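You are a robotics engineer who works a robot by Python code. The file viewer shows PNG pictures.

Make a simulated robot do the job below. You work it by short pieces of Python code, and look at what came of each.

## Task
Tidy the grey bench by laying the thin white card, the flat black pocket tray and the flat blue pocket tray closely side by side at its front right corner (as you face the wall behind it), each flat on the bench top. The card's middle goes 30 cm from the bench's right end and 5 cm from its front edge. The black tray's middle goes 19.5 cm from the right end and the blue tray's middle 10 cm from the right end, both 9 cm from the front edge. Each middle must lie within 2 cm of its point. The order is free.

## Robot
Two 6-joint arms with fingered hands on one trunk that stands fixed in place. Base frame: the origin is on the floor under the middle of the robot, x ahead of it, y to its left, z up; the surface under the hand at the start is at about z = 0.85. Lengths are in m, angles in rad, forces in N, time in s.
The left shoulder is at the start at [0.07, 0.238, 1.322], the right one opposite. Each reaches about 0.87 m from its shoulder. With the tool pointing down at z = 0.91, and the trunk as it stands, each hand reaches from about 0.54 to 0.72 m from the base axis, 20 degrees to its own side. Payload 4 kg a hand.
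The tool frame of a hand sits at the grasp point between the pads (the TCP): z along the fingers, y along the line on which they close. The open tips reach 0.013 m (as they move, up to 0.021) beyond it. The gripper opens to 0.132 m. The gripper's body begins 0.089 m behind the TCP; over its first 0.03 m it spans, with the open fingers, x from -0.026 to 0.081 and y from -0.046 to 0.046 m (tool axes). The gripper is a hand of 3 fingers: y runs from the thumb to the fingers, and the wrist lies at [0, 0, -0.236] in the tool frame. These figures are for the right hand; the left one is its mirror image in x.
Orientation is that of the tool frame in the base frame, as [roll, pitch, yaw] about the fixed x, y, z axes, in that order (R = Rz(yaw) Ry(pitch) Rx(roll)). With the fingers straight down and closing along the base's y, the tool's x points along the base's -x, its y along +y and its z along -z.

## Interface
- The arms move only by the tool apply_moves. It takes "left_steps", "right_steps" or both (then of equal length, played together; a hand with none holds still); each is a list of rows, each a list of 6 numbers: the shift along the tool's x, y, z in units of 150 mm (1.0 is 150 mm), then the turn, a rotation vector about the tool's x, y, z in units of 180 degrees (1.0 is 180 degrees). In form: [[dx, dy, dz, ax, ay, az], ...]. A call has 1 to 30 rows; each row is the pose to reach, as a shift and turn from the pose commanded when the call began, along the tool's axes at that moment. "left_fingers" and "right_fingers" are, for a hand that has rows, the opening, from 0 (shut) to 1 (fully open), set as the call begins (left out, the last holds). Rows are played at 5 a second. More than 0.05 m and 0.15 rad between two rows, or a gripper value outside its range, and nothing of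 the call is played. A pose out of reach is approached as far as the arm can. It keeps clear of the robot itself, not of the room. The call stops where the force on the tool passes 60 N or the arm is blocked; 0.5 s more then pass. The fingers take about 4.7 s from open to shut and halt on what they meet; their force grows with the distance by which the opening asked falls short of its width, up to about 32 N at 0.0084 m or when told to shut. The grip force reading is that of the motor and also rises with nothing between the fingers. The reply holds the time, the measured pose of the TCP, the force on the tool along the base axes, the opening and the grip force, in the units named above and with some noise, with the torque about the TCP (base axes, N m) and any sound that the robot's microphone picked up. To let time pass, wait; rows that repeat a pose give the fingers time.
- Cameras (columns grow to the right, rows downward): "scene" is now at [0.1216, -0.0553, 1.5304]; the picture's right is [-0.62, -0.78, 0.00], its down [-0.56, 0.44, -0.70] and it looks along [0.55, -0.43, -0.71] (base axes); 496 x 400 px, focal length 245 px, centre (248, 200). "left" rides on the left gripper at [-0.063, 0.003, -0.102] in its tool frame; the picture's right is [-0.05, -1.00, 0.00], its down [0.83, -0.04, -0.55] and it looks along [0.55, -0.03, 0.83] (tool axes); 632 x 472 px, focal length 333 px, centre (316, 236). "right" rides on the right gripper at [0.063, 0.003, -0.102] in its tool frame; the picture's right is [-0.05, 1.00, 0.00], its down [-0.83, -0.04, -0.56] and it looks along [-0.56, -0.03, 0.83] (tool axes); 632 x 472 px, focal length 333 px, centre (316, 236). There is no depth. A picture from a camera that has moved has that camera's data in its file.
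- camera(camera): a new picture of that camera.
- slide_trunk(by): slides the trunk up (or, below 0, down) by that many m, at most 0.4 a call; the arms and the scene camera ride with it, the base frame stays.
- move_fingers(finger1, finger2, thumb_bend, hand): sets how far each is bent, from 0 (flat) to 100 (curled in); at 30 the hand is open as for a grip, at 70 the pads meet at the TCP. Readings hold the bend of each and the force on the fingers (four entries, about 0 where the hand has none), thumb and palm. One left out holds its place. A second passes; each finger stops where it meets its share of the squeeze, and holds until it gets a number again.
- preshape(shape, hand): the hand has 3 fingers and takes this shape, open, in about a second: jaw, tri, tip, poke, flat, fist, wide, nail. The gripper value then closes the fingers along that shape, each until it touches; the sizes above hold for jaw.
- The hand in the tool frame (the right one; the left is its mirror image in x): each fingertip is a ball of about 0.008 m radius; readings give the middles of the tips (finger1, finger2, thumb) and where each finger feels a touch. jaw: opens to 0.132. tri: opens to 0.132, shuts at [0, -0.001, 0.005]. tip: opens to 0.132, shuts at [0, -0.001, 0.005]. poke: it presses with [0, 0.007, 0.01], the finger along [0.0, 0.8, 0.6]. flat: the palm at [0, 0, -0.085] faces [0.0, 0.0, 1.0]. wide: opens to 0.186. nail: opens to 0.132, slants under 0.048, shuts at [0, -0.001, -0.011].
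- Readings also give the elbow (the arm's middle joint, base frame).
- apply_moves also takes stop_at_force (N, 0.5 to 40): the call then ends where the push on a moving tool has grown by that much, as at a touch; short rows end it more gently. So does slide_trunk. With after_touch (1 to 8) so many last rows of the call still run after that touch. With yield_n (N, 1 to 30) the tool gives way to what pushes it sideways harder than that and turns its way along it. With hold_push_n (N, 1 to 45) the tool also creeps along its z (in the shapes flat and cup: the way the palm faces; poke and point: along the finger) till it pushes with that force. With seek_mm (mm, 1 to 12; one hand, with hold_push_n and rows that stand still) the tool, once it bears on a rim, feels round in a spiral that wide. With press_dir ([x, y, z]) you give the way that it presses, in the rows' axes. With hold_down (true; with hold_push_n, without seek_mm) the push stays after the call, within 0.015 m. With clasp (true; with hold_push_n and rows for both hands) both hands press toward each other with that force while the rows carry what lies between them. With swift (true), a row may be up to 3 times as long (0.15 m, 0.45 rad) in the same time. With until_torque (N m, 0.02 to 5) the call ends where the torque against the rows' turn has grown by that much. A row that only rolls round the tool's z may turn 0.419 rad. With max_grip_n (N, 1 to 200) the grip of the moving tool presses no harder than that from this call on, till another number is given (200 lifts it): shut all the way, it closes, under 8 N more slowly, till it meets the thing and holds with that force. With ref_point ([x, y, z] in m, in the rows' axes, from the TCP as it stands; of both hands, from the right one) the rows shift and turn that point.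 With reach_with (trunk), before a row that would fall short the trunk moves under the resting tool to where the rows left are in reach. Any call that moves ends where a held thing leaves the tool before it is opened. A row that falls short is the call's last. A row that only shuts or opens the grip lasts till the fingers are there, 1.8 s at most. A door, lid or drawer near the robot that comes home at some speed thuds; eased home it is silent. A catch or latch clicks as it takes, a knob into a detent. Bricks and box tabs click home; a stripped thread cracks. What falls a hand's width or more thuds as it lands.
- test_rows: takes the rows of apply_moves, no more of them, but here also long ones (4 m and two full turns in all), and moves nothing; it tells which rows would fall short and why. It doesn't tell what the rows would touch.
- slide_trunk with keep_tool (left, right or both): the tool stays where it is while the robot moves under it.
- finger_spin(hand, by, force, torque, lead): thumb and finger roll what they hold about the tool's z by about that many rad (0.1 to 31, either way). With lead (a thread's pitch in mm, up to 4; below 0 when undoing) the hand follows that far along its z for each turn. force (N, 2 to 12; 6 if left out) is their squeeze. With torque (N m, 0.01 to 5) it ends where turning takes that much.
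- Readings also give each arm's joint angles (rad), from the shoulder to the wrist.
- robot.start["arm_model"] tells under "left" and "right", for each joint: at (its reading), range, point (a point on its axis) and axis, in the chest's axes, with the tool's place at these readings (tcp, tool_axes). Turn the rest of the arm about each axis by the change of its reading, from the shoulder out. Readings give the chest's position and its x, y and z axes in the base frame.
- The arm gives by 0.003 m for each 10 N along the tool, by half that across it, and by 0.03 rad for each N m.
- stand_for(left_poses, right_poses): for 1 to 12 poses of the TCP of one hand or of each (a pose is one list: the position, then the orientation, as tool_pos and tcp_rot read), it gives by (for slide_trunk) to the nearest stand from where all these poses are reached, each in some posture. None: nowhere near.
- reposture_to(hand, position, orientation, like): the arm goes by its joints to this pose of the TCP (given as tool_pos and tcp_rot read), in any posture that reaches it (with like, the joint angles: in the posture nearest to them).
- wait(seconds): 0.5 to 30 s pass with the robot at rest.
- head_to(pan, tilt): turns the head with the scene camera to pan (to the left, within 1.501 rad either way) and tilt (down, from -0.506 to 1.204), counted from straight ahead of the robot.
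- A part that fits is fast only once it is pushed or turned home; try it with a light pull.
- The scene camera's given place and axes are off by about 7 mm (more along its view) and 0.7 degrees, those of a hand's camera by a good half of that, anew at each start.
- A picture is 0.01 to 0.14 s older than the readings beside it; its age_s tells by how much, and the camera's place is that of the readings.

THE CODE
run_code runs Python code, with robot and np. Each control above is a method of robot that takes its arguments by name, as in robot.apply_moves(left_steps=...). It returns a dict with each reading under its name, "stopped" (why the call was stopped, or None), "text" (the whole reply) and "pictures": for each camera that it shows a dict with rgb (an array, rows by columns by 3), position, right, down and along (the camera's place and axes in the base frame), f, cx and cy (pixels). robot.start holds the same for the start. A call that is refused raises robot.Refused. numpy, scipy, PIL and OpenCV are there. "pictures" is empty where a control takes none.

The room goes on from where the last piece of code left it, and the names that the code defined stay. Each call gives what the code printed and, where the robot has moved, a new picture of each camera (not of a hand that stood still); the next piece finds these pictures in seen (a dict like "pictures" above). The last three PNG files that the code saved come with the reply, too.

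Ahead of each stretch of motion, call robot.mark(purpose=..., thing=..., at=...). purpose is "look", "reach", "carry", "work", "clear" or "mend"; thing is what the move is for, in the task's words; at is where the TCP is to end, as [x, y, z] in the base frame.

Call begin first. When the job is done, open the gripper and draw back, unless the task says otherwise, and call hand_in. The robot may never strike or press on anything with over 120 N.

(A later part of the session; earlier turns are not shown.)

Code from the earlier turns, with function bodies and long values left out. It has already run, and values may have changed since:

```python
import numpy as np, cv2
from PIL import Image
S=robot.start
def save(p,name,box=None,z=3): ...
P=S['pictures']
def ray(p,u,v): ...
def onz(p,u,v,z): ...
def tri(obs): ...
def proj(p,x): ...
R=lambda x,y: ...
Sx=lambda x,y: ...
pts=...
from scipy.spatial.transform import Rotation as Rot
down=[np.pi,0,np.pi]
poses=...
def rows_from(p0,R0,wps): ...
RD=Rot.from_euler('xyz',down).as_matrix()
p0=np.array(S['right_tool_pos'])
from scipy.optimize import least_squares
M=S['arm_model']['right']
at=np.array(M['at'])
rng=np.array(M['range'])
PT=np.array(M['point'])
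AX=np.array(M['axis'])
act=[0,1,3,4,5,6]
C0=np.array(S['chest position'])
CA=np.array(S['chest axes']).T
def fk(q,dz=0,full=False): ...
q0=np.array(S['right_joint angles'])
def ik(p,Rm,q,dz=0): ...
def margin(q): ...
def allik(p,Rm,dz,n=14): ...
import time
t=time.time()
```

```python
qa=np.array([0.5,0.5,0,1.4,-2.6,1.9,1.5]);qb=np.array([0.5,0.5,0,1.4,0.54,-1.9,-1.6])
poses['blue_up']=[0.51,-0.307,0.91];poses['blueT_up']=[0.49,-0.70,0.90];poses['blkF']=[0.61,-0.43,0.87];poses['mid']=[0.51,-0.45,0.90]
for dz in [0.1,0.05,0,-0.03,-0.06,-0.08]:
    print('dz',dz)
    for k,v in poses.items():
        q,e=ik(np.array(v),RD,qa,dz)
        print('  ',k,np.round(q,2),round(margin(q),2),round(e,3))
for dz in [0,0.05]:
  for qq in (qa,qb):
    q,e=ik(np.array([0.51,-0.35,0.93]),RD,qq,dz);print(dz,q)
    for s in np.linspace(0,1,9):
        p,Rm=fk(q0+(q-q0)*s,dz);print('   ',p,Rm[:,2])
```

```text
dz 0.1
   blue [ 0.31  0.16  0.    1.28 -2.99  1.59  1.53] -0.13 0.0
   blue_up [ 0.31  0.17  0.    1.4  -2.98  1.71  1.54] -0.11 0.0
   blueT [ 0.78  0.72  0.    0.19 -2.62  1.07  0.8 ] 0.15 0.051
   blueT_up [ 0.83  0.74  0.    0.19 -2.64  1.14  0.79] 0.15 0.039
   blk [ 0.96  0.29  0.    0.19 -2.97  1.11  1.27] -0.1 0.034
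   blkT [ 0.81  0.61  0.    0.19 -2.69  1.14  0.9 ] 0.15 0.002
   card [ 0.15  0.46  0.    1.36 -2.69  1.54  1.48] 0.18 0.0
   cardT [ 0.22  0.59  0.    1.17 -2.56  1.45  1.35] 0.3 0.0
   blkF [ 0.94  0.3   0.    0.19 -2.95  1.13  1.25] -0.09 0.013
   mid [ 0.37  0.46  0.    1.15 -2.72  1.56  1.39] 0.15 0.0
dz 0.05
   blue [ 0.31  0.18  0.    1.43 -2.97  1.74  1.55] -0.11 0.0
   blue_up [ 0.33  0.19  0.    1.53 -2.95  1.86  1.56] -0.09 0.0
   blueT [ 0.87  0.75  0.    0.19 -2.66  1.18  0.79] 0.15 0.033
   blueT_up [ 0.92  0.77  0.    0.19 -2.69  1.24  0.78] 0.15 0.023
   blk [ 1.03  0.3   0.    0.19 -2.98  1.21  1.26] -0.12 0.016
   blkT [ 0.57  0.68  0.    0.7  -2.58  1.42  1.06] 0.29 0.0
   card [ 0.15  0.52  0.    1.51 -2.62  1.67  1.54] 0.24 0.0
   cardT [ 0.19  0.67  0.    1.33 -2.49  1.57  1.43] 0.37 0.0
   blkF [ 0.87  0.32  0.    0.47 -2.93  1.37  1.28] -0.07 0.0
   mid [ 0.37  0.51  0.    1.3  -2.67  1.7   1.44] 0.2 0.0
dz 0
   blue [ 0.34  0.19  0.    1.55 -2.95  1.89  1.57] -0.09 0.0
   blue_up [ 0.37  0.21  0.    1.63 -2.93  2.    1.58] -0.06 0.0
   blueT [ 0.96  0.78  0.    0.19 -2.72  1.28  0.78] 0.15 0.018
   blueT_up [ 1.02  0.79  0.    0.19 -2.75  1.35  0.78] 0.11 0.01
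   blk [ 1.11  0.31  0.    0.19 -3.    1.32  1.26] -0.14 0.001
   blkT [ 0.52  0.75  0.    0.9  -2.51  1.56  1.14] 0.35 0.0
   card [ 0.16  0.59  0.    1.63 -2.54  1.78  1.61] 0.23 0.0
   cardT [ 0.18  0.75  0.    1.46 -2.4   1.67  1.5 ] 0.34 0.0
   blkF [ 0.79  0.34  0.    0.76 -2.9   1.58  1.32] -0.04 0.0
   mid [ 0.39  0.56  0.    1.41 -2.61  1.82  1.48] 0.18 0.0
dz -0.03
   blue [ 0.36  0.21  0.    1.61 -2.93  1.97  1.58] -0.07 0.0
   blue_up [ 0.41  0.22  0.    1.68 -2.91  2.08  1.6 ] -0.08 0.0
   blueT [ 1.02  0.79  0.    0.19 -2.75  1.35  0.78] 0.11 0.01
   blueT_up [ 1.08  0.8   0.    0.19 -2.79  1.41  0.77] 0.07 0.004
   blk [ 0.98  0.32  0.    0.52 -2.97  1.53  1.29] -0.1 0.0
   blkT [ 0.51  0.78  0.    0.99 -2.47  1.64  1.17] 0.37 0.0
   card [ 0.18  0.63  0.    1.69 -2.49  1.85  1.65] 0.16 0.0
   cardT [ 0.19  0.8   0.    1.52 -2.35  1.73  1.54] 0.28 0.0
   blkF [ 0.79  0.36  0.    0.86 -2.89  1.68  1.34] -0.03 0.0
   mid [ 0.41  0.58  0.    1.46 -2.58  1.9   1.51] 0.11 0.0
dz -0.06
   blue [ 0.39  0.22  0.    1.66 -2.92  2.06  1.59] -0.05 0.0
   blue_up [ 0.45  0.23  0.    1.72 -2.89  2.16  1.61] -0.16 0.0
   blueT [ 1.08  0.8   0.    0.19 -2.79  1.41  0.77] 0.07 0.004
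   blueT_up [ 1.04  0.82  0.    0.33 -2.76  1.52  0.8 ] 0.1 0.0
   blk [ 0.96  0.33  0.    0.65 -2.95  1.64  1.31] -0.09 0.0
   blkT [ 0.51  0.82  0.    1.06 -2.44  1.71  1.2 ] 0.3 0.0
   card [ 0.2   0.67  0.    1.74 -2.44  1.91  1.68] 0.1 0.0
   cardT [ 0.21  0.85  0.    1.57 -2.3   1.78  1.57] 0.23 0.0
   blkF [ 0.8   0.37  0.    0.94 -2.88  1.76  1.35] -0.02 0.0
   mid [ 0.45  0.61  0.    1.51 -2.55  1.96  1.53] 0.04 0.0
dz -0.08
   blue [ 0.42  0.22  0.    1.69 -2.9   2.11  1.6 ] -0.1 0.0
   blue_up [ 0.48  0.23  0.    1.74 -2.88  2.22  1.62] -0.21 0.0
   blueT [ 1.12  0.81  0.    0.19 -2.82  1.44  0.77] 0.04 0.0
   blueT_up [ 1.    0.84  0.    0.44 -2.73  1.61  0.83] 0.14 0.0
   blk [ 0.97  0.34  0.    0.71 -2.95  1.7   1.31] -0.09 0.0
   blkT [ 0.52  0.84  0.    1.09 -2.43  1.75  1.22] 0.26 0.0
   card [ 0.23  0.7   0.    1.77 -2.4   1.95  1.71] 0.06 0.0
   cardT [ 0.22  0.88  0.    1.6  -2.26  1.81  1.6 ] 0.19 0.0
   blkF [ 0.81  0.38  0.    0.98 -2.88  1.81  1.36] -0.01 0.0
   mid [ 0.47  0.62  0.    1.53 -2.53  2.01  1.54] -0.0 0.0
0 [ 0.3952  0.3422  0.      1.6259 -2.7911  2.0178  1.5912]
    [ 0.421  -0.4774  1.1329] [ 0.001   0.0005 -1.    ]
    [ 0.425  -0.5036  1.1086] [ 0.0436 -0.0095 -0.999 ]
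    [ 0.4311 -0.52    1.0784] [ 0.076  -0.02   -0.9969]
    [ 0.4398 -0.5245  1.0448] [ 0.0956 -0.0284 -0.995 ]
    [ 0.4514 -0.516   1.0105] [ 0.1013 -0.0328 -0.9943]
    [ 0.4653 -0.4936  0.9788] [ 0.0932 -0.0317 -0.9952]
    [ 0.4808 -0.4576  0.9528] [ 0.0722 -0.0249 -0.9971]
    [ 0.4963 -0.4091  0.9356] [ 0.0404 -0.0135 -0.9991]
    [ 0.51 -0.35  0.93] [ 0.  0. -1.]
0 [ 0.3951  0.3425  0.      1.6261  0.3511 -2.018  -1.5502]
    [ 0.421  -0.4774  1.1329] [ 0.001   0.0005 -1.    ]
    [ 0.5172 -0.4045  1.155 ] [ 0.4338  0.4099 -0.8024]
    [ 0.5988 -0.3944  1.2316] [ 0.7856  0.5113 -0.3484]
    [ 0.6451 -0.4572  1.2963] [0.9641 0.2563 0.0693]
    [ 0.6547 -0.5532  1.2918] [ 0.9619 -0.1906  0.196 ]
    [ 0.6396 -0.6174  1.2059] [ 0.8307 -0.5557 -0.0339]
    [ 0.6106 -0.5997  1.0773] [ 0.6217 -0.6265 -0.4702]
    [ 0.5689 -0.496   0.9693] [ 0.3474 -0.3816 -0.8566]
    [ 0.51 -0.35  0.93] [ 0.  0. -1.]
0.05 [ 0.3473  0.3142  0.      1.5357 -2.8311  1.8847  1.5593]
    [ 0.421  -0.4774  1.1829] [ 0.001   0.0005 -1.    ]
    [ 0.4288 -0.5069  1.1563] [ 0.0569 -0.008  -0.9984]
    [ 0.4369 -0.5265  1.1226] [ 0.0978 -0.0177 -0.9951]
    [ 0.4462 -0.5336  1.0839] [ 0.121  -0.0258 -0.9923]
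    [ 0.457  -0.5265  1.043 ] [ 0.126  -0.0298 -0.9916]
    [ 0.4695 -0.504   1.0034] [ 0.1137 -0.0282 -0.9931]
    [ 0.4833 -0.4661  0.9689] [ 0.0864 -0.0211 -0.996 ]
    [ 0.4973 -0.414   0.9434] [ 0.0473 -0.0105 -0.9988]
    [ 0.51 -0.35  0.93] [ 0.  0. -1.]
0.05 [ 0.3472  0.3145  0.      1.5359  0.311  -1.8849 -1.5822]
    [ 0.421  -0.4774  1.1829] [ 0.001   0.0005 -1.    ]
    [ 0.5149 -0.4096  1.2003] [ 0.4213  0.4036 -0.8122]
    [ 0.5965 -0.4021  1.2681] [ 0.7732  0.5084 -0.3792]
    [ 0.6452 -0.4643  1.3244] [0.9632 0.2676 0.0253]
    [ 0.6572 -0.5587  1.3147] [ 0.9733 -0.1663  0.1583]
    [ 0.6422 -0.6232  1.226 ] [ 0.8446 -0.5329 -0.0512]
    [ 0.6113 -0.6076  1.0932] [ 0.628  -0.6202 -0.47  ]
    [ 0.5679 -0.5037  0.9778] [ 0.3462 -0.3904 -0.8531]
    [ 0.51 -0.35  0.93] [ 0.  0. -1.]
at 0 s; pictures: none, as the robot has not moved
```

```python
from scipy.optimize import minimize
def RP(th,roll=0,yaw=0): return Rot.from_euler('xyz',[roll,-th,yaw]).as_matrix()@RD
for th in [0,0.1,0.2,0.3,0.4]:
    for z in [0.9,0.93,0.95]:
        q,e=ik(np.array([0.505,-0.307,z]),RP(th),qb,0);print(th,z,np.round(q,2),round(margin(q),2))
pA=np.array([0.50,-0.312,0.935]);RA=RP(0.25)
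qA,e=ik(pA,RA,qb,0);print(qA)
def seg(a,b,n=10):
    F=[fk(a+(b-a)*s) for s in np.linspace(0,1,n+1)]
    ps=np.array([f[0] for f in F])
    L=np.linalg.norm(np.diff(ps,axis=0),axis=1).sum()
    A=sum(Rot.from_matrix(F[i][1].T@F[i+1][1]).magnitude() for i in range(n))
    u=(ps[-1]-ps[0]);u/=np.linalg.norm(u);d=ps-ps[0]
    dev=np.linalg.norm(d-np.outer(d@u,u),axis=1).max()
    return L,A,dev,ps[:,2].min()
print('direct',seg(q0,qA,20))
def cost(x):
    q=np.zeros(7);q[act]=x
    a=seg(q0,q,6);b=seg(q,qA,6)
    return a[0]+b[0]+0.12*(a[1]+b[1])+10*max(0,0.934-min(a[3],b[3]))+5*max(0,0.2-margin(q))+0.03*(np.linalg.norm(q-q0)+np.linalg.norm(q-qA))
for x0 in [(q0+qA)/2,np.array([-0.4,1.0,0,1.6,-0.5,0,0.3])]:
    r=minimize(cost,x0[act],method='BFGS',options={'maxiter':30})
    q=np.zeros(7);q[act]=r.x
    f=fk(q,0,True)
    print(r.fun,q,f[0],f[1][:,2],f[2][3],f[2][5],seg(q0,q),seg(q,qA))
```

```text
0 0.9 [ 0.35  0.21  0.    1.64  0.22 -1.98 -1.56] 0.03
0 0.93 [ 0.38  0.22  0.    1.69  0.23 -2.06 -1.54] -0.06
0 0.95 [ 0.41  0.23  0.    1.71  0.25 -2.12 -1.53] -0.11
0.1 0.9 [ 0.27  0.23  0.    1.73  0.24 -1.9  -1.53] 0.11
0.1 0.93 [ 0.31  0.25  0.    1.78  0.26 -1.98 -1.52] 0.02
0.1 0.95 [ 0.34  0.25  0.    1.81  0.28 -2.04 -1.5 ] -0.03
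0.2 0.9 [ 0.2   0.26  0.    1.82  0.26 -1.81 -1.51] 0.2
0.2 0.93 [ 0.24  0.27  0.    1.87  0.29 -1.89 -1.49] 0.11
0.2 0.95 [ 0.26  0.28  0.    1.9   0.3  -1.95 -1.47] 0.06
0.3 0.9 [ 0.12  0.28  0.    1.89  0.28 -1.7  -1.48] 0.31
0.3 0.93 [ 0.16  0.3   0.    1.94  0.3  -1.79 -1.46] 0.22
0.3 0.95 [ 0.19  0.31  0.    1.98  0.32 -1.85 -1.44] 0.16
0.4 0.9 [ 0.05  0.3   0.    1.95  0.28 -1.58 -1.46] 0.42
0.4 0.93 [ 0.08  0.33  0.    2.01  0.31 -1.67 -1.43] 0.34
0.4 0.95 [ 0.11  0.34  0.    2.04  0.33 -1.73 -1.41] 0.28
[ 0.1891  0.3163  0.      1.931   0.3292 -1.852  -1.4565]
direct (np.float64(0.8790031642929873), 4.208801973479618, np.float64(0.26139731849798997), np.float64(0.9350000000000005))
1.227558557504078 [-0.3822  0.9136  0.      1.9737 -0.4187 -0.0137  0.1569] [ 0.5498 -0.3454  1.0419] [ 0.9464  0.2979 -0.125 ] [ 0.0241 -0.492   1.1296] [ 0.3261 -0.4158  1.0715] (np.float64(0.2987837400453695), 1.9582806821323195, np.float64(0.06878259229732553), np.float64(1.0418993467300657)) (np.float64(0.32124496330222707), 1.8593550919069939, np.float64(0.11975427502042472), np.float64(0.9315736802532867))
1.23040815946095 [-0.373   1.0405  0.      1.8294 -0.5566  0.205   0.2824] [ 0.5476 -0.3721  1.0194] [ 0.8834  0.4146 -0.2184] [ 0.0382 -0.5147  1.1606] [ 0.3388 -0.4701  1.071 ] (np.float64(0.25665113272572787), 1.703430154278066, np.float64(0.057515422721263136), np.float64(1.0193539650773618)) (np.float64(0.37389621721296146), 2.0535430318793773, np.float64(0.10847949097566713), np.float64(0.9307607049880816))
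at 0 s; pictures: none, as the robot has not moved
```

```python
qM=np.array([-0.36,0.92,0,1.95,-0.42,-0.02,0.16])
hp=np.array([[0.02,0.084,0.013],[-0.02,0.084,0.013],[0,-0.084,0.013],[0.09,0.03,-0.1],[0.09,-0.03,-0.1]])
low=min((fk(a+(b-a)*s)[0]+hp@fk(a+(b-a)*s)[1].T)[:,2].min() for a,b in [(q0,qM),(qM,qA)] for s in np.linspace(0,1,21))
print('lowest',low)
assert low>0.885
def show(r,keys=('time_s','right_tool_pos','right_tcp_rot','right_contact_force','right_moment','right_gripper_width','right_grip_force','right_bend','right_finger forces','right_fingertips','right_joint angles','chest position')):
    print('stopped:',r['stopped'])
    print('\n'.join(l for l in r['text'].split('\n') if not l.startswith(('left_','head','chest axes','trunk'))))
eul=lambda Rm:[float(x) for x in Rot.from_matrix(Rm).as_euler('xyz')]
pM,RM=fk(qM)
robot.mark(purpose='reach',thing='blue pocket tray',at=[0.51,-0.307,0.87])
r=robot.reposture_to(hand='right',position=pM.tolist(),orientation=eul(RM),like=qM.tolist());show(r)
if r['stopped'] is None and np.abs(np.array(r['right_joint angles'])-qM).max()<0.6:
    r=robot.reposture_to(hand='right',position=pA.tolist(),orientation=eul(RA),like=qA.tolist());show(r)
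```

```text
lowest 0.9083526464507395
stopped: None
time_s: 3.0
right_tool_pos: [0.5599, -0.3566, 1.0429]
right_tcp_rot: [1.848, 1.093, 2.101]
right_contact_force: [0.0, -0.1, 0.0]
right_moment: [-0.01, 0.0, -0.02]
right_gripper_width: 0.1318
right_grip_force: 0.1
right_shape: jaw
right_bend: [30.0, 30.0, 30.0]
right_finger forces: [0.0, 0.1, 0.0, 0.0, 0.0, 0.0]
right_fingertips: [[0.0121, 0.0742, 0.0051], [-0.0122, 0.0742, 0.0052], [-0.0001, -0.0754, 0.0036]]
right_joint angles: [-0.365, 0.925, 0.0, 1.951, -0.639, -0.019, 0.382]
right_elbow: [0.0268, -0.4954, 1.1331]
chest position: [0.0021, -0.0017, 1.3223]
stopped: None
time_s: 7.1
right_tool_pos: [0.5, -0.3132, 0.9344]
right_tcp_rot: [3.141, 0.247, 3.139]
right_contact_force: [-0.6, -0.8, 1.0]
right_moment: [0.01, -0.01, 0.0]
right_gripper_width: 0.1319
right_grip_force: 0.0
right_shape: jaw
right_bend: [30.0, 30.0, 30.0]
right_finger forces: [0.0, 0.1, 0.0, 0.2, 0.1, 0.1]
right_fingertips: [[0.0121, 0.0742, 0.0051], [-0.0122, 0.0742, 0.0052], [-0.0001, -0.0754, 0.0036]]
right_joint angles: [0.182, 0.325, 0.0, 1.946, 0.34, -1.855, -1.447]
right_elbow: [0.1541, -0.3396, 1.0293]
chest position: [0.0036, -0.0003, 1.3225]
at 7 s; pictures: scene, right
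```

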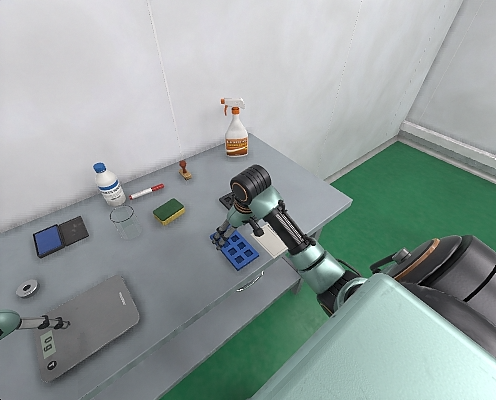

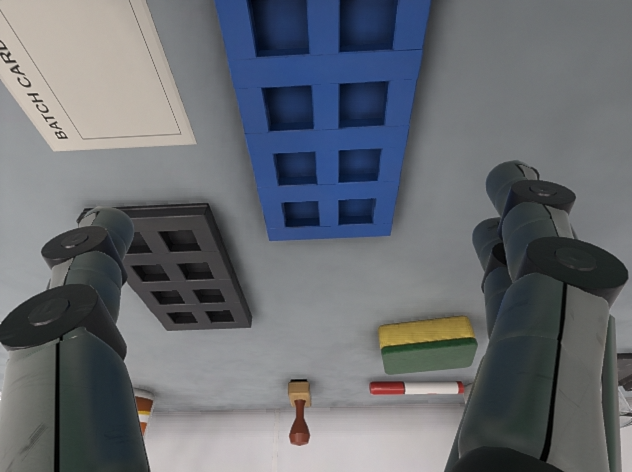

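```python
P1=seen
print({a:b for a,b in P1['right'].items() if a!='rgb'})
for k,uv in {'card_bl':(196,144),'card_br':(54,151),'blue_br':(269,241),'blue_bl':(391,235.5),'blk_bl':(247,327),'blk_br':(166,330.5),'blk_fl':(205,213)}.items():
    x,e=tri([(P['right'],*pts[k][0]),(P1['right'],*uv)])
    print(k,x,np.round(e,4),onz(P1['right'],*uv,0.85 if 'card' in k else 0.86))
for uv in [(214,0),(431,0),(262,88),(312,85),(339,84),(389,81),(270,131),(314,128),(339,127),(384,125),(274,153),(316,151)]:
    print(uv,onz(P1['right'],*uv,0.86))
save(P1['right'],'r.png',(0,0,460,340),3)
```

```text
{'position': array([ 0.412 , -0.3079,  1.0189]), 'right': array([0.0505, 0.9986, 0.0161]), 'down': array([ 0.668 , -0.0458,  0.7427]), 'along': array([ 0.7424, -0.0267, -0.6695]), 'f': 333.3, 'cx': 316.0, 'cy': 236.0, 'age_s': 0.032}
card_bl [ 0.5164 -0.3804  0.8481] [0.0004 0.0004] [ 0.5156 -0.3796  0.85  ]
card_br [ 0.5165 -0.465   0.8477] [0.0001 0.0001] [ 0.5152 -0.4629  0.85  ]
blue_br [ 0.5898 -0.3487  0.8602] [0.0009 0.0009] [ 0.5913 -0.3484  0.86  ]
blue_bl [ 0.5901 -0.2619  0.8597] [0.0015 0.0015] [ 0.5913 -0.2607  0.86  ]
blk_bl [ 0.7134 -0.3888  0.8641] [0.0002 0.0002] [ 0.7211 -0.391   0.86  ]
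blk_br [ 0.7176 -0.4732  0.8613] [0.001 0.001] [ 0.7219 -0.4746  0.86  ]
blk_fl [ 0.5622 -0.3869  0.8579] [0.0004 0.0004] [ 0.5607 -0.3858  0.86  ]
(214, 0) [ 0.4456 -0.3476  0.86  ]
(431, 0) [ 0.4503 -0.2611  0.86  ]
(262, 88) [ 0.4814 -0.3346  0.86  ]
(312, 85) [ 0.4814 -0.3107  0.86  ]
(339, 84) [ 0.4816 -0.2979  0.86  ]
(389, 81) [ 0.4816 -0.2744  0.86  ]
(270, 131) [ 0.5041 -0.3342  0.86  ]
(314, 128) [ 0.5038 -0.311   0.86  ]
(339, 127) [ 0.504  -0.2979  0.86  ]
(384, 125) [ 0.5042 -0.2745  0.86  ]
(274, 153) [ 0.5177 -0.3341  0.86  ]
(316, 151) [ 0.5178 -0.3107  0.86  ]
at 7 s; pictures: r.png
```

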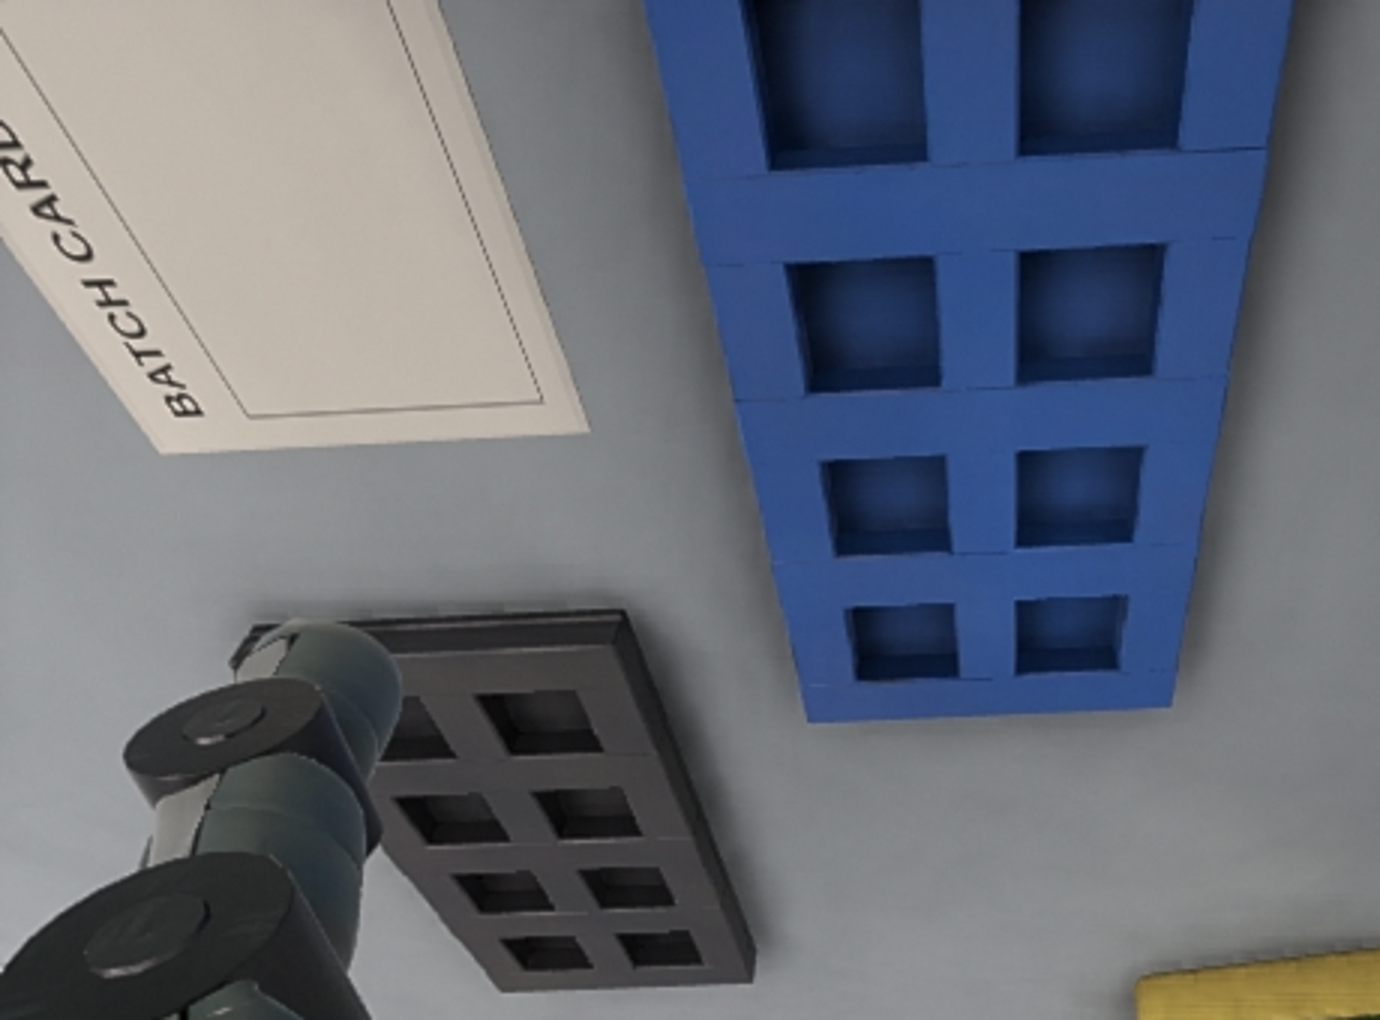

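```python
from scipy.spatial.transform import Slerp
def cur(r): return np.array(r['right_tool_pos']),Rot.from_euler('xyz',r['right_tcp_rot']).as_matrix()
def path(p0,R0,wps,step=0.025,astep=0.08,smooth=0):
    ps=[np.array(p0)]+[np.array(w[0],float) for w in wps];Rs=[R0]+[w[1] for w in wps]
    c=[0]
    for i in range(len(wps)):
        c.append(c[-1]+max(np.linalg.norm(ps[i+1]-ps[i])/step,Rot.from_matrix(Rs[i].T@Rs[i+1]).magnitude()/astep,1e-3))
    n=int(np.ceil(c[-1]));ts=np.linspace(0,c[-1],n+1)
    Pp=np.array([np.interp(ts,c,np.array(ps)[:,k]) for k in range(3)]).T
    for _ in range(smooth): Pp[1:-1]=0.25*Pp[:-2]+0.5*Pp[1:-1]+0.25*Pp[2:]
    Rr=Slerp(c,Rot.from_matrix(np.array(Rs)))(np.clip(ts,0,c[-1])).as_matrix()
    return list(zip(Pp[1:],Rr[1:]))
def go(wps,step=0.025,astep=0.08,smooth=0,frm=None,test=False,hold=0,**kw):
    global r
    p0,R0=frm if frm is not None else cur(r)
    rows=rows_from(np.array(p0),R0,path(p0,R0,wps,step,astep,smooth));rows+= [rows[-1]]*hold
    if test: print(len(rows),robot.test_rows(right_steps=rows)['text']);return
    r=robot.apply_moves(right_steps=rows,**kw);return r
RG=RP(0,roll=0.008)
print(RG@np.array([0,-0.06,0]))
go([([0.511,-0.3045,0.884],RG)],step=0.01,astep=0.04,test=True)
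go([([0.511,-0.3045,0.884],RG)],step=0.01,astep=0.04,right_fingers=0.102/0.132);show(r)
if r['stopped'] is None and np.linalg.norm(cur(r)[0]-[0.511,-0.3045,0.884])<0.003:
    go([([0.511,-0.3045,0.862],RG)],step=0.003,stop_at_force=2.5);show(r)
```

```text
[-0.     -0.06   -0.0005]
7 every row is in reach
right fingertips at the last pose, as now bent (base frame): [[0.499, -0.229, 0.88], [0.523, -0.229, 0.88], [0.511, -0.378, 0.88]]
stopped: None
time_s: 9.0
right_tool_pos: [0.5123, -0.302, 0.885]
right_tcp_rot: [3.136, 0.004, 3.141]
right_contact_force: [0.6, -0.4, 0.7]
right_moment: [-0.02, 0.0, -0.02]
right_gripper_width: 0.1001
right_grip_force: 0.1
right_shape: jaw
right_bend: [39.0, 39.0, 40.0]
right_finger forces: [0.0, 0.1, 0.0, 0.1, 0.1, 0.0]
right_fingertips: [[0.0125, 0.0584, 0.0055], [-0.0123, 0.0577, 0.0048], [0.0005, -0.06, 0.0047]]
right_joint angles: [0.339, 0.197, 0.0, 1.604, 0.208, -1.936, -1.56]
right_elbow: [0.2019, -0.3023, 1.0368]
right joints allow a turn about the tool's z of: [4.538, -1.396]
chest position: [0.0032, -0.0007, 1.3235]
stopped: stopped in row 8 (right hand): the force on the tool changed by as much as was asked; the commanded pose now lies on the row's line, as far along as the tool got
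time_s: 11.3
right_tool_pos: [0.5107, -0.3044, 0.8629]
right_tcp_rot: [3.132, -0.003, -3.141]
right_contact_force: [0.4, 0.2, 1.3]
right_moment: [-0.06, -0.02, 0.01]
right_gripper_width: 0.1011
right_grip_force: 0.0
right_shape: jaw
right_bend: [39.0, 39.0, 40.0]
right_finger forces: [0.0, 0.0, 0.0, 0.0, 0.6, 0.0]
right_fingertips: [[0.012, 0.059, 0.0052], [-0.0121, 0.0589, 0.005], [0.0005, -0.06, 0.0047]]
right_touch: [-, -, [-0.0029, -0.0655, 0.0131]]
right_joint angles: [0.325, 0.197, 0.0, 1.553, 0.208, -1.88, -1.571]
right_elbow: [0.1999, -0.3003, 1.035]
right joints allow a turn about the tool's z of: [4.538, -1.396]
chest position: [0.0029, -0.0008, 1.3235]
stopped in row 8 (right hand): the force on the tool changed by as much as was asked; the commanded pose now lies on the row's line, as far along as the tool got
at 11 s; pictures: scene, right
```

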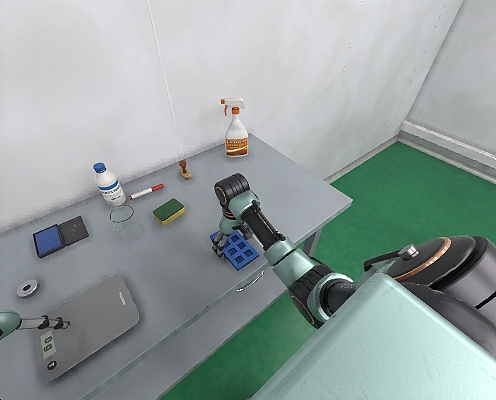

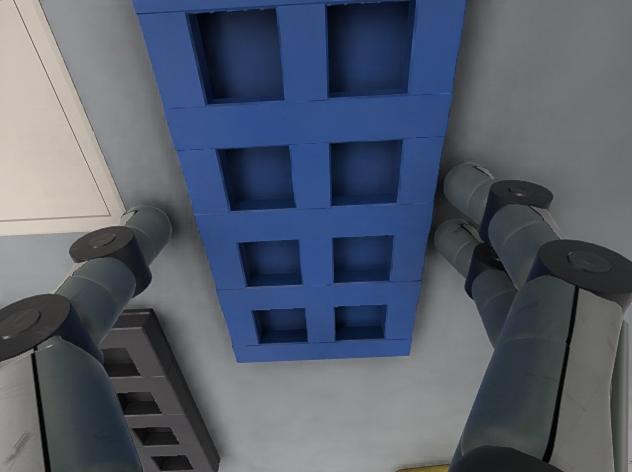

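```python
P2=seen
print({a:b for a,b in P2['right'].items() if a!='rgb'})
for uv in [(237,362),(410,355)]: print(onz(P2['right'],*uv,0.861))
r=robot.apply_moves(right_steps=[[0,0,0,0,0,0]]*7,right_fingers=0.0,max_grip_n=14,hold_push_n=2);show(r)
```

```text
{'position': array([ 0.4464, -0.302 ,  0.9654]), 'right': array([0.052 , 0.9986, 0.0105]), 'down': array([ 0.8332, -0.0491,  0.5508]), 'along': array([ 0.5505, -0.0199, -0.8346]), 'f': 333.3, 'cx': 316.0, 'cy': 236.0, 'age_s': 0.026}
[ 0.588  -0.3477  0.861 ]
[ 0.5882 -0.2618  0.861 ]
stopped: None
time_s: 14.1
right_tool_pos: [0.5103, -0.3047, 0.8632]
right_tcp_rot: [3.13, -0.003, -3.141]
right_contact_force: [-1.4, -0.1, 1.9]
right_mean force: [-0.39, -0.22, 2.42]
right_moment: [0.02, 0.02, 0.02]
right_gripper_width: 0.0775
right_grip_force: 13.8
right_shape: jaw
right_bend: [47.0, 47.0, 46.0]
right_finger forces: [8.0, 8.3, 0.0, 0.0, 14.7, 0.0]
right_fingertips: [[0.0123, 0.0457, 0.005], [-0.0117, 0.0456, 0.0058], [-0.0002, -0.0514, 0.0036]]
right_touch: [[0.0111, 0.041, 0.0068], [-0.0121, 0.0414, 0.0061], [0.0, -0.0454, 0.0043]]
right_joint angles: [0.325, 0.199, 0.0, 1.553, 0.211, -1.878, -1.571]
right_elbow: [0.1973, -0.3003, 1.0353]
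right joints allow a turn about the tool's z of: [4.538, -1.396]
chest position: [0.0027, -0.0001, 1.3235]
at 14 s; pictures: scene, right
```

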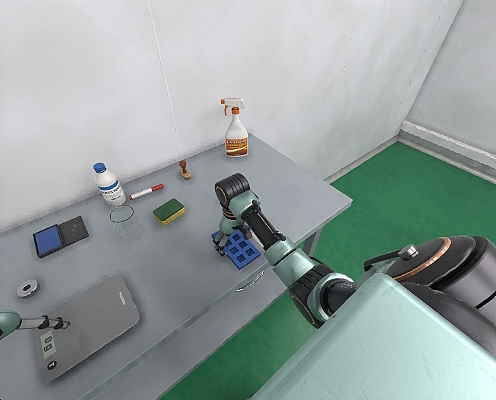

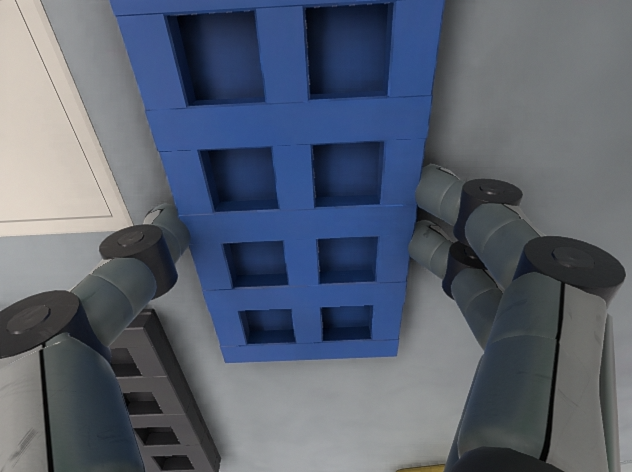

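```python
P3=seen
pg,Rg=cur(r)
robot.mark(purpose='carry',thing='blue pocket tray',at=[0.49,-0.70,0.864])
go([(pg+[0,0,0.016],RG),(pg+[0,-0.006,0.034],RG)],step=0.008);show(r)
```

```text
stopped: None
time_s: 15.5
right_tool_pos: [0.5099, -0.3129, 0.8992]
right_tcp_rot: [3.134, 0.0, 3.142]
right_contact_force: [-0.6, 0.6, -0.8]
right_moment: [-0.01, -0.02, -0.01]
right_gripper_width: 0.0775
right_grip_force: 14.2
right_shape: jaw
right_bend: [47.0, 47.0, 46.0]
right_finger forces: [7.3, 7.3, 0.1, 0.0, 14.3, 0.1]
right_fingertips: [[0.0123, 0.0457, 0.005], [-0.0117, 0.0456, 0.0058], [-0.0002, -0.0514, 0.0036]]
right_touch: [[0.0111, 0.0411, 0.0049], [-0.0117, 0.0407, 0.0054], [0.0002, -0.045, 0.0039]]
right_joint angles: [0.349, 0.229, 0.0, 1.625, 0.241, -1.967, -1.553]
right_elbow: [0.2043, -0.3102, 1.0385]
right joints allow a turn about the tool's z of: [4.538, -1.396]
chest position: [0.0035, -0.0009, 1.322]
at 16 s; pictures: scene, right
```

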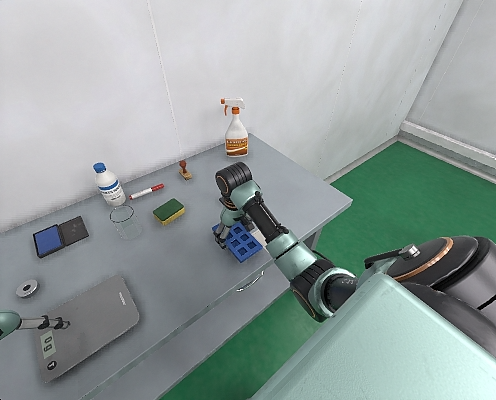

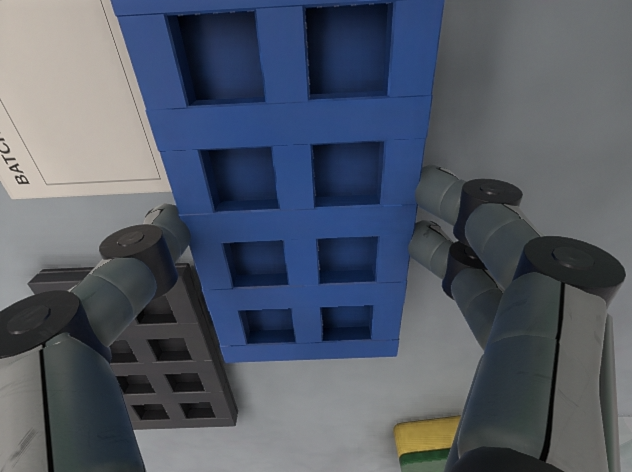

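```python
p0_,R0_=cur(r)
pa=path(p0_,R0_,[([0.495,-0.60,0.90],RG)],step=0.024)
n=len(pa)
rr=rows_from(p0_,R0_,pa)
pl=np.array(r['left_tool_pos']);Rl=Rot.from_euler('xyz',r['left_tcp_rot']).as_matrix()
plT=np.array([0.595,0.237,1.05])
lr=rows_from(pl,Rl,[(pl+(plT-pl)*(i+1)/n,RP(0.45*(i+1)/n)) for i in range(n)])
t=robot.test_rows(right_steps=rr,left_steps=lr)['text'];print(n,t)
if 'fall short' not in t:
    r=robot.apply_moves(right_steps=rr,left_steps=lr);show(r);print(r['left_tool_pos'],r['left_joint angles'])
    if r['stopped'] is None and r['left_tool_pos'][2]>1.04 and r['right_gripper_width']>0.07:
        r=robot.slide_trunk(by=-0.115,keep_tool='right');show(r);print(r['left_tool_pos'],r['left_contact_force'])
```

```text
12 every row is in reach
left fingertips at the last pose, as now bent (base frame): [[0.606, 0.312, 1.051], [0.585, 0.312, 1.041], [0.595, 0.163, 1.047]]
right fingertips at the last pose, as now bent (base frame): [[0.483, -0.553, 0.894], [0.507, -0.553, 0.894], [0.496, -0.65, 0.894]]
stopped: None
time_s: 19.1
right_tool_pos: [0.4955, -0.5992, 0.8982]
right_tcp_rot: [3.132, -0.001, 3.142]
right_contact_force: [0.1, -0.6, -0.4]
right_moment: [-0.01, -0.01, -0.02]
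right_gripper_width: 0.0775
right_grip_force: 13.9
right_shape: jaw
right_bend: [47.0, 47.0, 46.0]
right_finger forces: [7.1, 7.2, 0.0, 0.0, 14.3, 0.1]
right_fingertips: [[0.0123, 0.0457, 0.005], [-0.0117, 0.0456, 0.0058], [-0.0002, -0.0514, 0.0036]]
right_touch: [[0.0111, 0.041, 0.0053], [-0.0122, 0.0404, 0.0049], [0.0, -0.0453, 0.0043]]
right_joint angles: [0.503, 0.778, 0.0, 1.007, 0.672, -1.644, -1.955]
right_elbow: [0.2074, -0.4658, 1.1353]
left joints allow a turn about the tool's z of: [4.538, -1.396]
right joints allow a turn about the tool's z of: [4.887, -1.047]
chest position: [0.0031, -0.0011, 1.3215]
[0.5924, 0.238, 1.0513] [0.496, 0.005, 0.0, 1.892, 0.007, -1.934, 1.573]
stopped: None
time_s: 21.3
right_tool_pos: [0.4949, -0.5979, 0.898]
right_tcp_rot: [3.132, -0.001, 3.142]
right_contact_force: [-0.2, -0.3, -1.1]
right_moment: [-0.01, -0.02, -0.03]
right_gripper_width: 0.0775
right_grip_force: 14.0
right_shape: jaw
right_bend: [47.0, 47.0, 46.0]
right_finger forces: [7.1, 7.2, 0.0, 0.1, 14.3, 0.1]
right_fingertips: [[0.0123, 0.0457, 0.005], [-0.0117, 0.0456, 0.0058], [-0.0002, -0.0514, 0.0036]]
right_touch: [[0.0104, 0.0407, 0.0044], [-0.0126, 0.0414, 0.0046], [0.0, -0.0449, 0.0044]]
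right_joint angles: [0.588, 0.892, 0.0, 1.194, 0.761, -1.899, -1.874]
right_elbow: [0.206, -0.4868, 1.058]
chest position: [0.0038, -0.0034, 1.2072]
[0.5925, 0.2377, 0.9356] [-0.2, 0.6, -0.8]
at 21 s; pictures: scene, right, left
```

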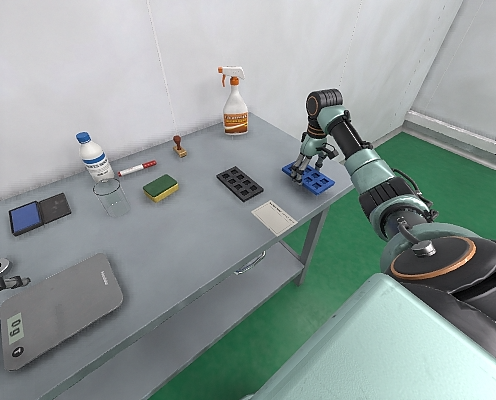

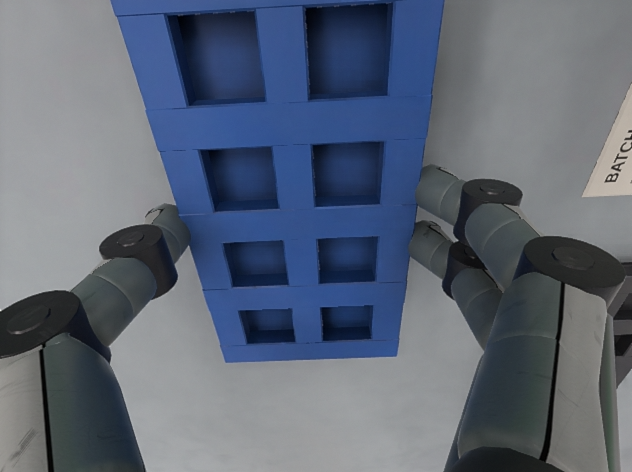

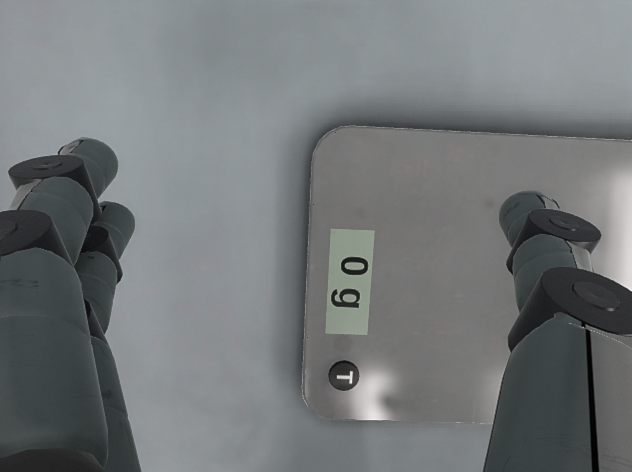

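```python
P4=seen
w=[([0.491,-0.685,0.885],RG),([0.4905,-0.698,0.873],RG)]
go(w,step=0.018,test=True)
go(w,step=0.018);show(r)
if r['stopped'] is None and np.linalg.norm(cur(r)[0]-w[-1][0])<0.005:
    go([([0.4905,-0.698,0.859],RG)],frm=w[-1],step=0.0025,stop_at_force=2.5);show(r)
```

```text
6 every row is in reach
right fingertips at the last pose, as now bent (base frame): [[0.479, -0.653, 0.87], [0.503, -0.653, 0.87], [0.491, -0.75, 0.87]]
stopped: None
time_s: 23.7
right_tool_pos: [0.4903, -0.6986, 0.8736]
right_tcp_rot: [3.132, -0.001, 3.142]
right_contact_force: [-0.1, -0.7, -0.9]
right_moment: [0.01, -0.02, -0.02]
right_gripper_width: 0.0775
right_grip_force: 13.9
right_shape: jaw
right_bend: [47.0, 47.0, 46.0]
right_finger forces: [7.1, 7.1, 0.0, 0.1, 14.2, 0.0]
right_fingertips: [[0.0123, 0.0457, 0.005], [-0.0117, 0.0456, 0.0058], [-0.0002, -0.0514, 0.0036]]
right_touch: [[0.0111, 0.0403, 0.0051], [-0.0121, 0.0412, 0.0047], [0.0003, -0.0457, 0.0043]]
right_joint angles: [0.958, 0.86, 0.0, 0.529, 0.461, -1.662, -2.286]
right_elbow: [0.2572, -0.481, 1.1127]
right joints allow a turn about the tool's z of: [5.236, -0.698]
chest position: [0.0038, -0.0035, 1.2075]
stopped: stopped in row 6 (right hand): the force on the tool changed by as much as was asked; the commanded pose now lies on the row's line, as far along as the tool got
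time_s: 25.5
right_tool_pos: [0.4906, -0.6978, 0.8637]
right_tcp_rot: [3.132, -0.001, 3.142]
right_contact_force: [0.9, 0.3, -0.2]
right_moment: [0.02, -0.01, 0.02]
right_gripper_width: 0.0772
right_grip_force: 14.1
right_shape: jaw
right_bend: [47.0, 47.0, 46.0]
right_finger forces: [7.7, 7.2, 0.0, 0.0, 14.7, 0.0]
right_fingertips: [[0.0123, 0.0457, 0.005], [-0.0117, 0.0456, 0.0058], [-0.0002, -0.0514, 0.0036]]
right_touch: [[0.0112, 0.0407, 0.0048], [-0.0119, 0.0411, 0.0055], [0.0007, -0.0454, 0.0043]]
right_joint angles: [0.963, 0.853, 0.0, 0.492, 0.452, -1.63, -2.299]
right_elbow: [0.259, -0.4778, 1.1115]
right joints allow a turn about the tool's z of: [5.236, -0.698]
chest position: [0.0038, -0.0034, 1.2075]
stopped in row 6 (right hand): the force on the tool changed by as much as was asked; the commanded pose now lies on the row's line, as far along as the tool got
at 25 s; pictures: scene, right
```

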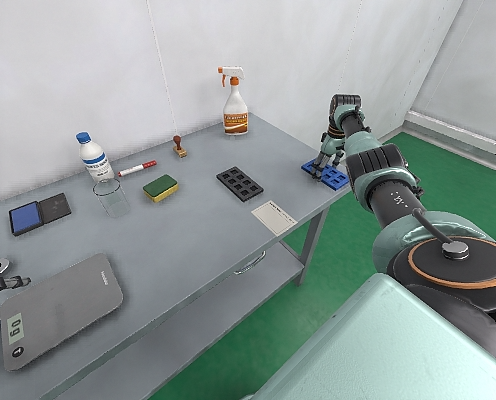

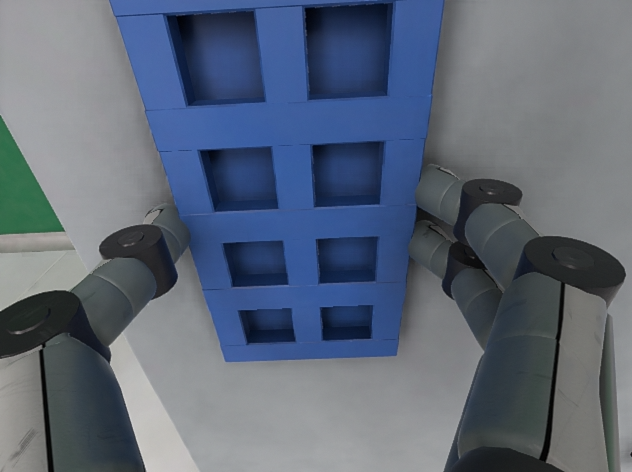

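```python
P5=seen
for uv in [(0,117),(64,231),(185,471)]: print('edge',onz(P5['right'],*uv,0.85))
for uv in [(225,361.5),(397,355.5),(111,0),(444,0)]: print('tray',onz(P5['right'],*uv,0.861))
save(P1['right'],'r.png',(70,190,270,340),6)
save(P5['scene'],'s.png',(200,140,370,250),7)
```

```text
edge [ 0.4507 -0.8019  0.85  ]
edge [ 0.4962 -0.8019  0.85  ]
edge [ 0.7197 -0.8125  0.85  ]
tray [ 0.5704 -0.7481  0.861 ]
tray [ 0.5709 -0.6619  0.861 ]
tray [ 0.4218 -0.7471  0.861 ]
tray [ 0.4261 -0.6619  0.861 ]
at 25 s; pictures: r.png, s.png
```

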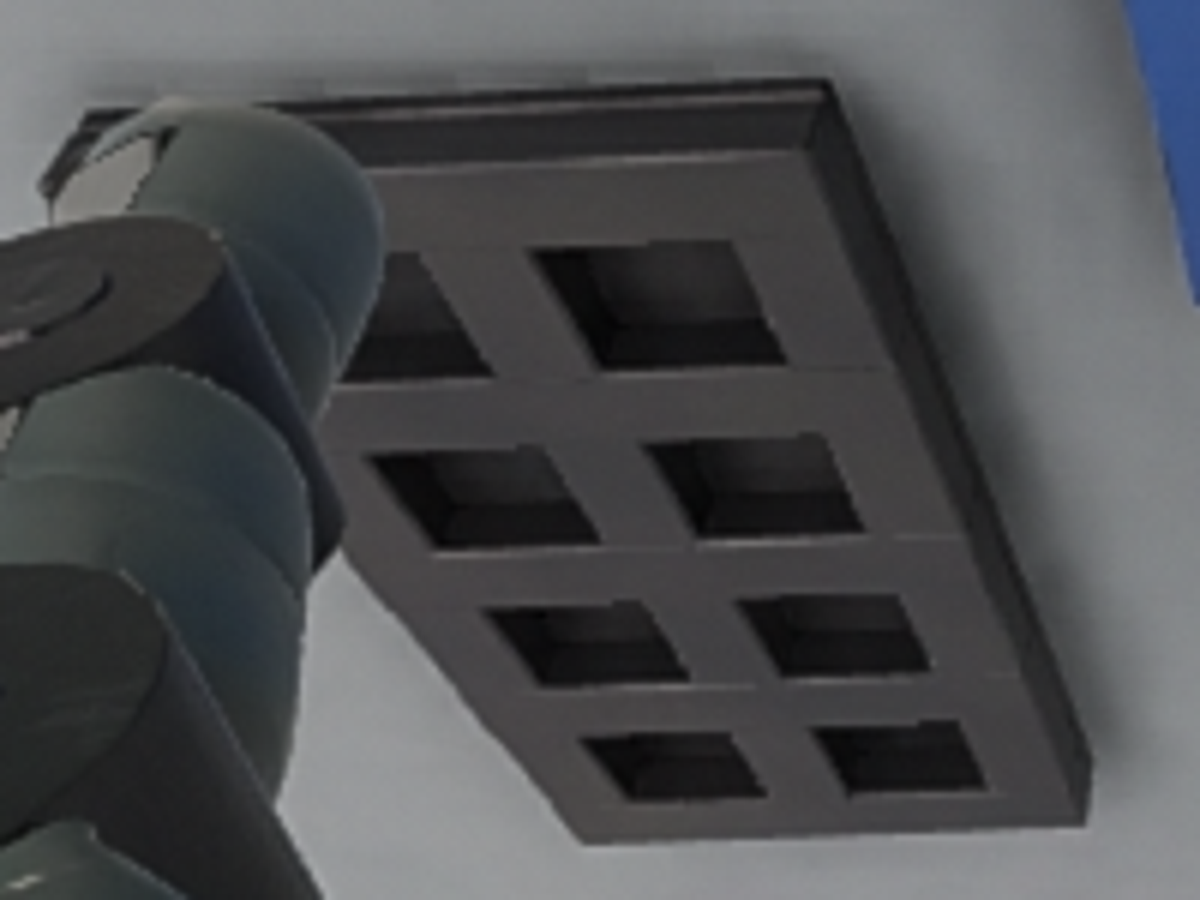

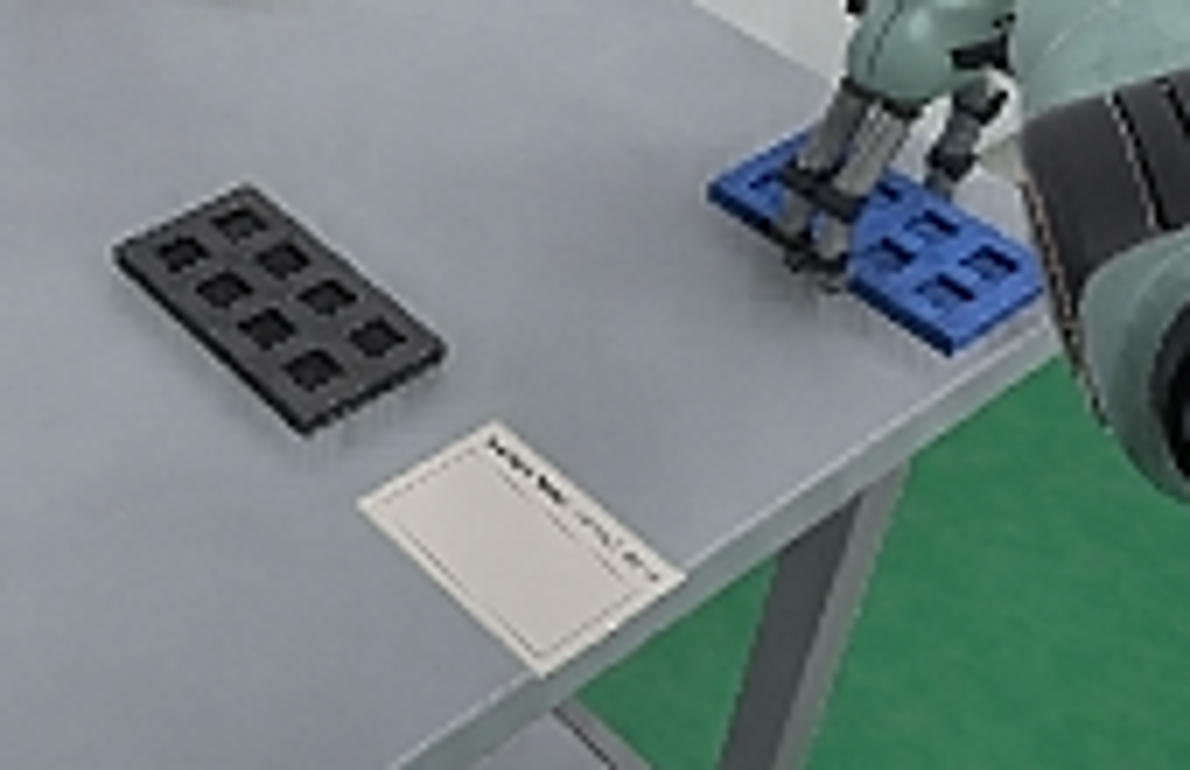

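```python
p_,R_=cur(r)
robot.mark(purpose='clear',thing='blue pocket tray',at=[0.4905,-0.698,0.895])
rows=rows_from(p_,R_,[(p_+[0,0,z],R_) for z in [0,0,0,0.005,0.016,0.03]])
r=robot.apply_moves(right_steps=rows,right_fingers=0.098/0.132);show(r)
if r['stopped'] is None and r['right_gripper_width']>0.09:
    robot.mark(purpose='reach',thing='black pocket tray',at=[0.64,-0.426,0.874])
    w=[([0.52,-0.64,0.905],RG),([0.62,-0.46,0.905],RG),([0.64,-0.426,0.89],RG)]
    go(w,step=0.03,smooth=1,test=True)
    go(w,step=0.03,smooth=1,right_fingers=0.056/0.132);show(r)
```

```text
stopped: None
time_s: 28.2
right_tool_pos: [0.4896, -0.6992, 0.8937]
right_tcp_rot: [3.134, -0.001, 3.14]
right_contact_force: [0.0, 0.2, 0.0]
right_moment: [0.02, 0.0, 0.02]
right_gripper_width: 0.0972
right_grip_force: 0.1
right_shape: jaw
right_bend: [40.0, 40.0, 41.0]
right_finger forces: [0.0, 0.1, 0.0, 0.0, 0.0, 0.0]
right_fingertips: [[0.0126, 0.0576, 0.0045], [-0.0128, 0.0566, 0.0051], [-0.0011, -0.0585, 0.0044]]
right_joint angles: [0.96, 0.876, 0.0, 0.583, 0.468, -1.716, -2.274]
right_elbow: [0.2565, -0.4832, 1.1129]
right joints allow a turn about the tool's z of: [5.236, -0.698]
chest position: [0.0035, -0.0033, 1.2075]
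11 every row is in reach
right fingertips at the last pose, as now bent (base frame): [[0.629, -0.368, 0.885], [0.653, -0.368, 0.885], [0.641, -0.483, 0.886]]
stopped: None
time_s: 31.0
right_tool_pos: [0.6395, -0.423, 0.8917]
right_tcp_rot: [3.134, -0.001, 3.142]
right_contact_force: [1.0, 0.2, -0.1]
right_moment: [-0.01, -0.04, -0.03]
right_gripper_width: 0.0559
right_grip_force: 0.1
right_shape: jaw
right_bend: [53.0, 53.0, 53.0]
right_finger forces: [0.1, 0.0, 0.0, 0.0, 0.0, 0.1]
right_fingertips: [[0.0114, 0.0361, 0.0049], [-0.0124, 0.0358, 0.0051], [-0.0006, -0.0367, 0.0039]]
right_joint angles: [0.974, 0.349, 0.0, 0.878, 0.209, -1.874, -1.799]
right_elbow: [0.3365, -0.3465, 1.0618]
right joints allow a turn about the tool's z of: [4.712, -1.047]
chest position: [0.0032, -0.0012, 1.2079]
at 31 s; pictures: scene, right
```

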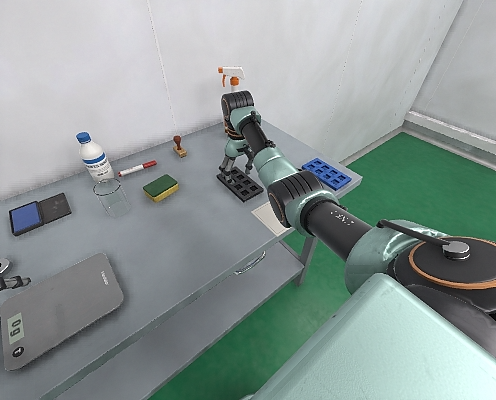

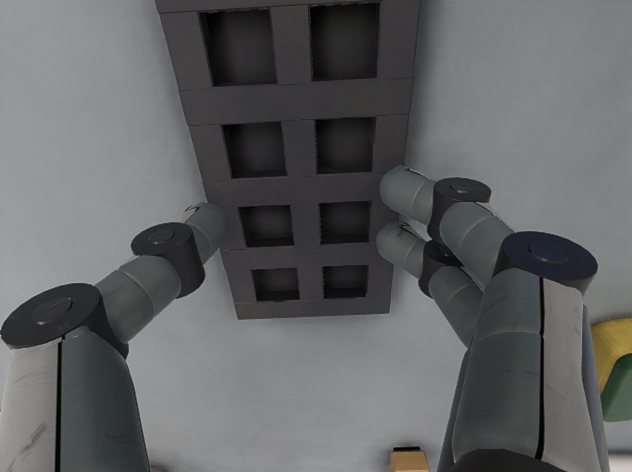

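```python
P6=seen;pc=P6['right']
print({a:b for a,b in pc.items() if a!='rgb'})
for uv in [(238,319),(389,313),(155,0),(420,0)]: print('tray',onz(pc,*uv,0.861))
p_,R_=cur(r)
im=np.ascontiguousarray(pc['rgb']).astype(np.uint8);im=cv2.resize(im,None,fx=2,fy=2,interpolation=cv2.INTER_CUBIC)
for t in r['right_fingertips']:
    x=p_+R_@np.array(t);u,v=proj(pc,x);d=np.linalg.norm(x-pc['position']);print(x,u,v)
    cv2.circle(im,(int(2*u),int(2*v)),int(2*333*0.008/d),(255,0,0),1)
Image.fromarray(im).save('r.png')
```

```text
{'position': array([ 0.5753, -0.4193,  0.9937]), 'right': array([0.0534, 0.9986, 0.008 ]), 'down': array([ 0.8306, -0.0489,  0.5547]), 'along': array([ 0.5542, -0.023 , -0.8321]), 'f': 333.3, 'cx': 316.0, 'cy': 236.0, 'age_s': 0.042}
tray [ 0.7181 -0.4706  0.861 ]
tray [ 0.7185 -0.3844  0.861 ]
tray [ 0.5689 -0.4701  0.861 ]
tray [ 0.5734 -0.3842  0.861 ]
[ 0.6281 -0.3869  0.8871] 413.67548513061735 187.98846175219873
[ 0.6519 -0.3872  0.8869] 406.1682233965374 243.07323951213584
[ 0.6401 -0.4597  0.8875] 215.6329642647804 227.76934312089813
at 31 s; pictures: r.png
```

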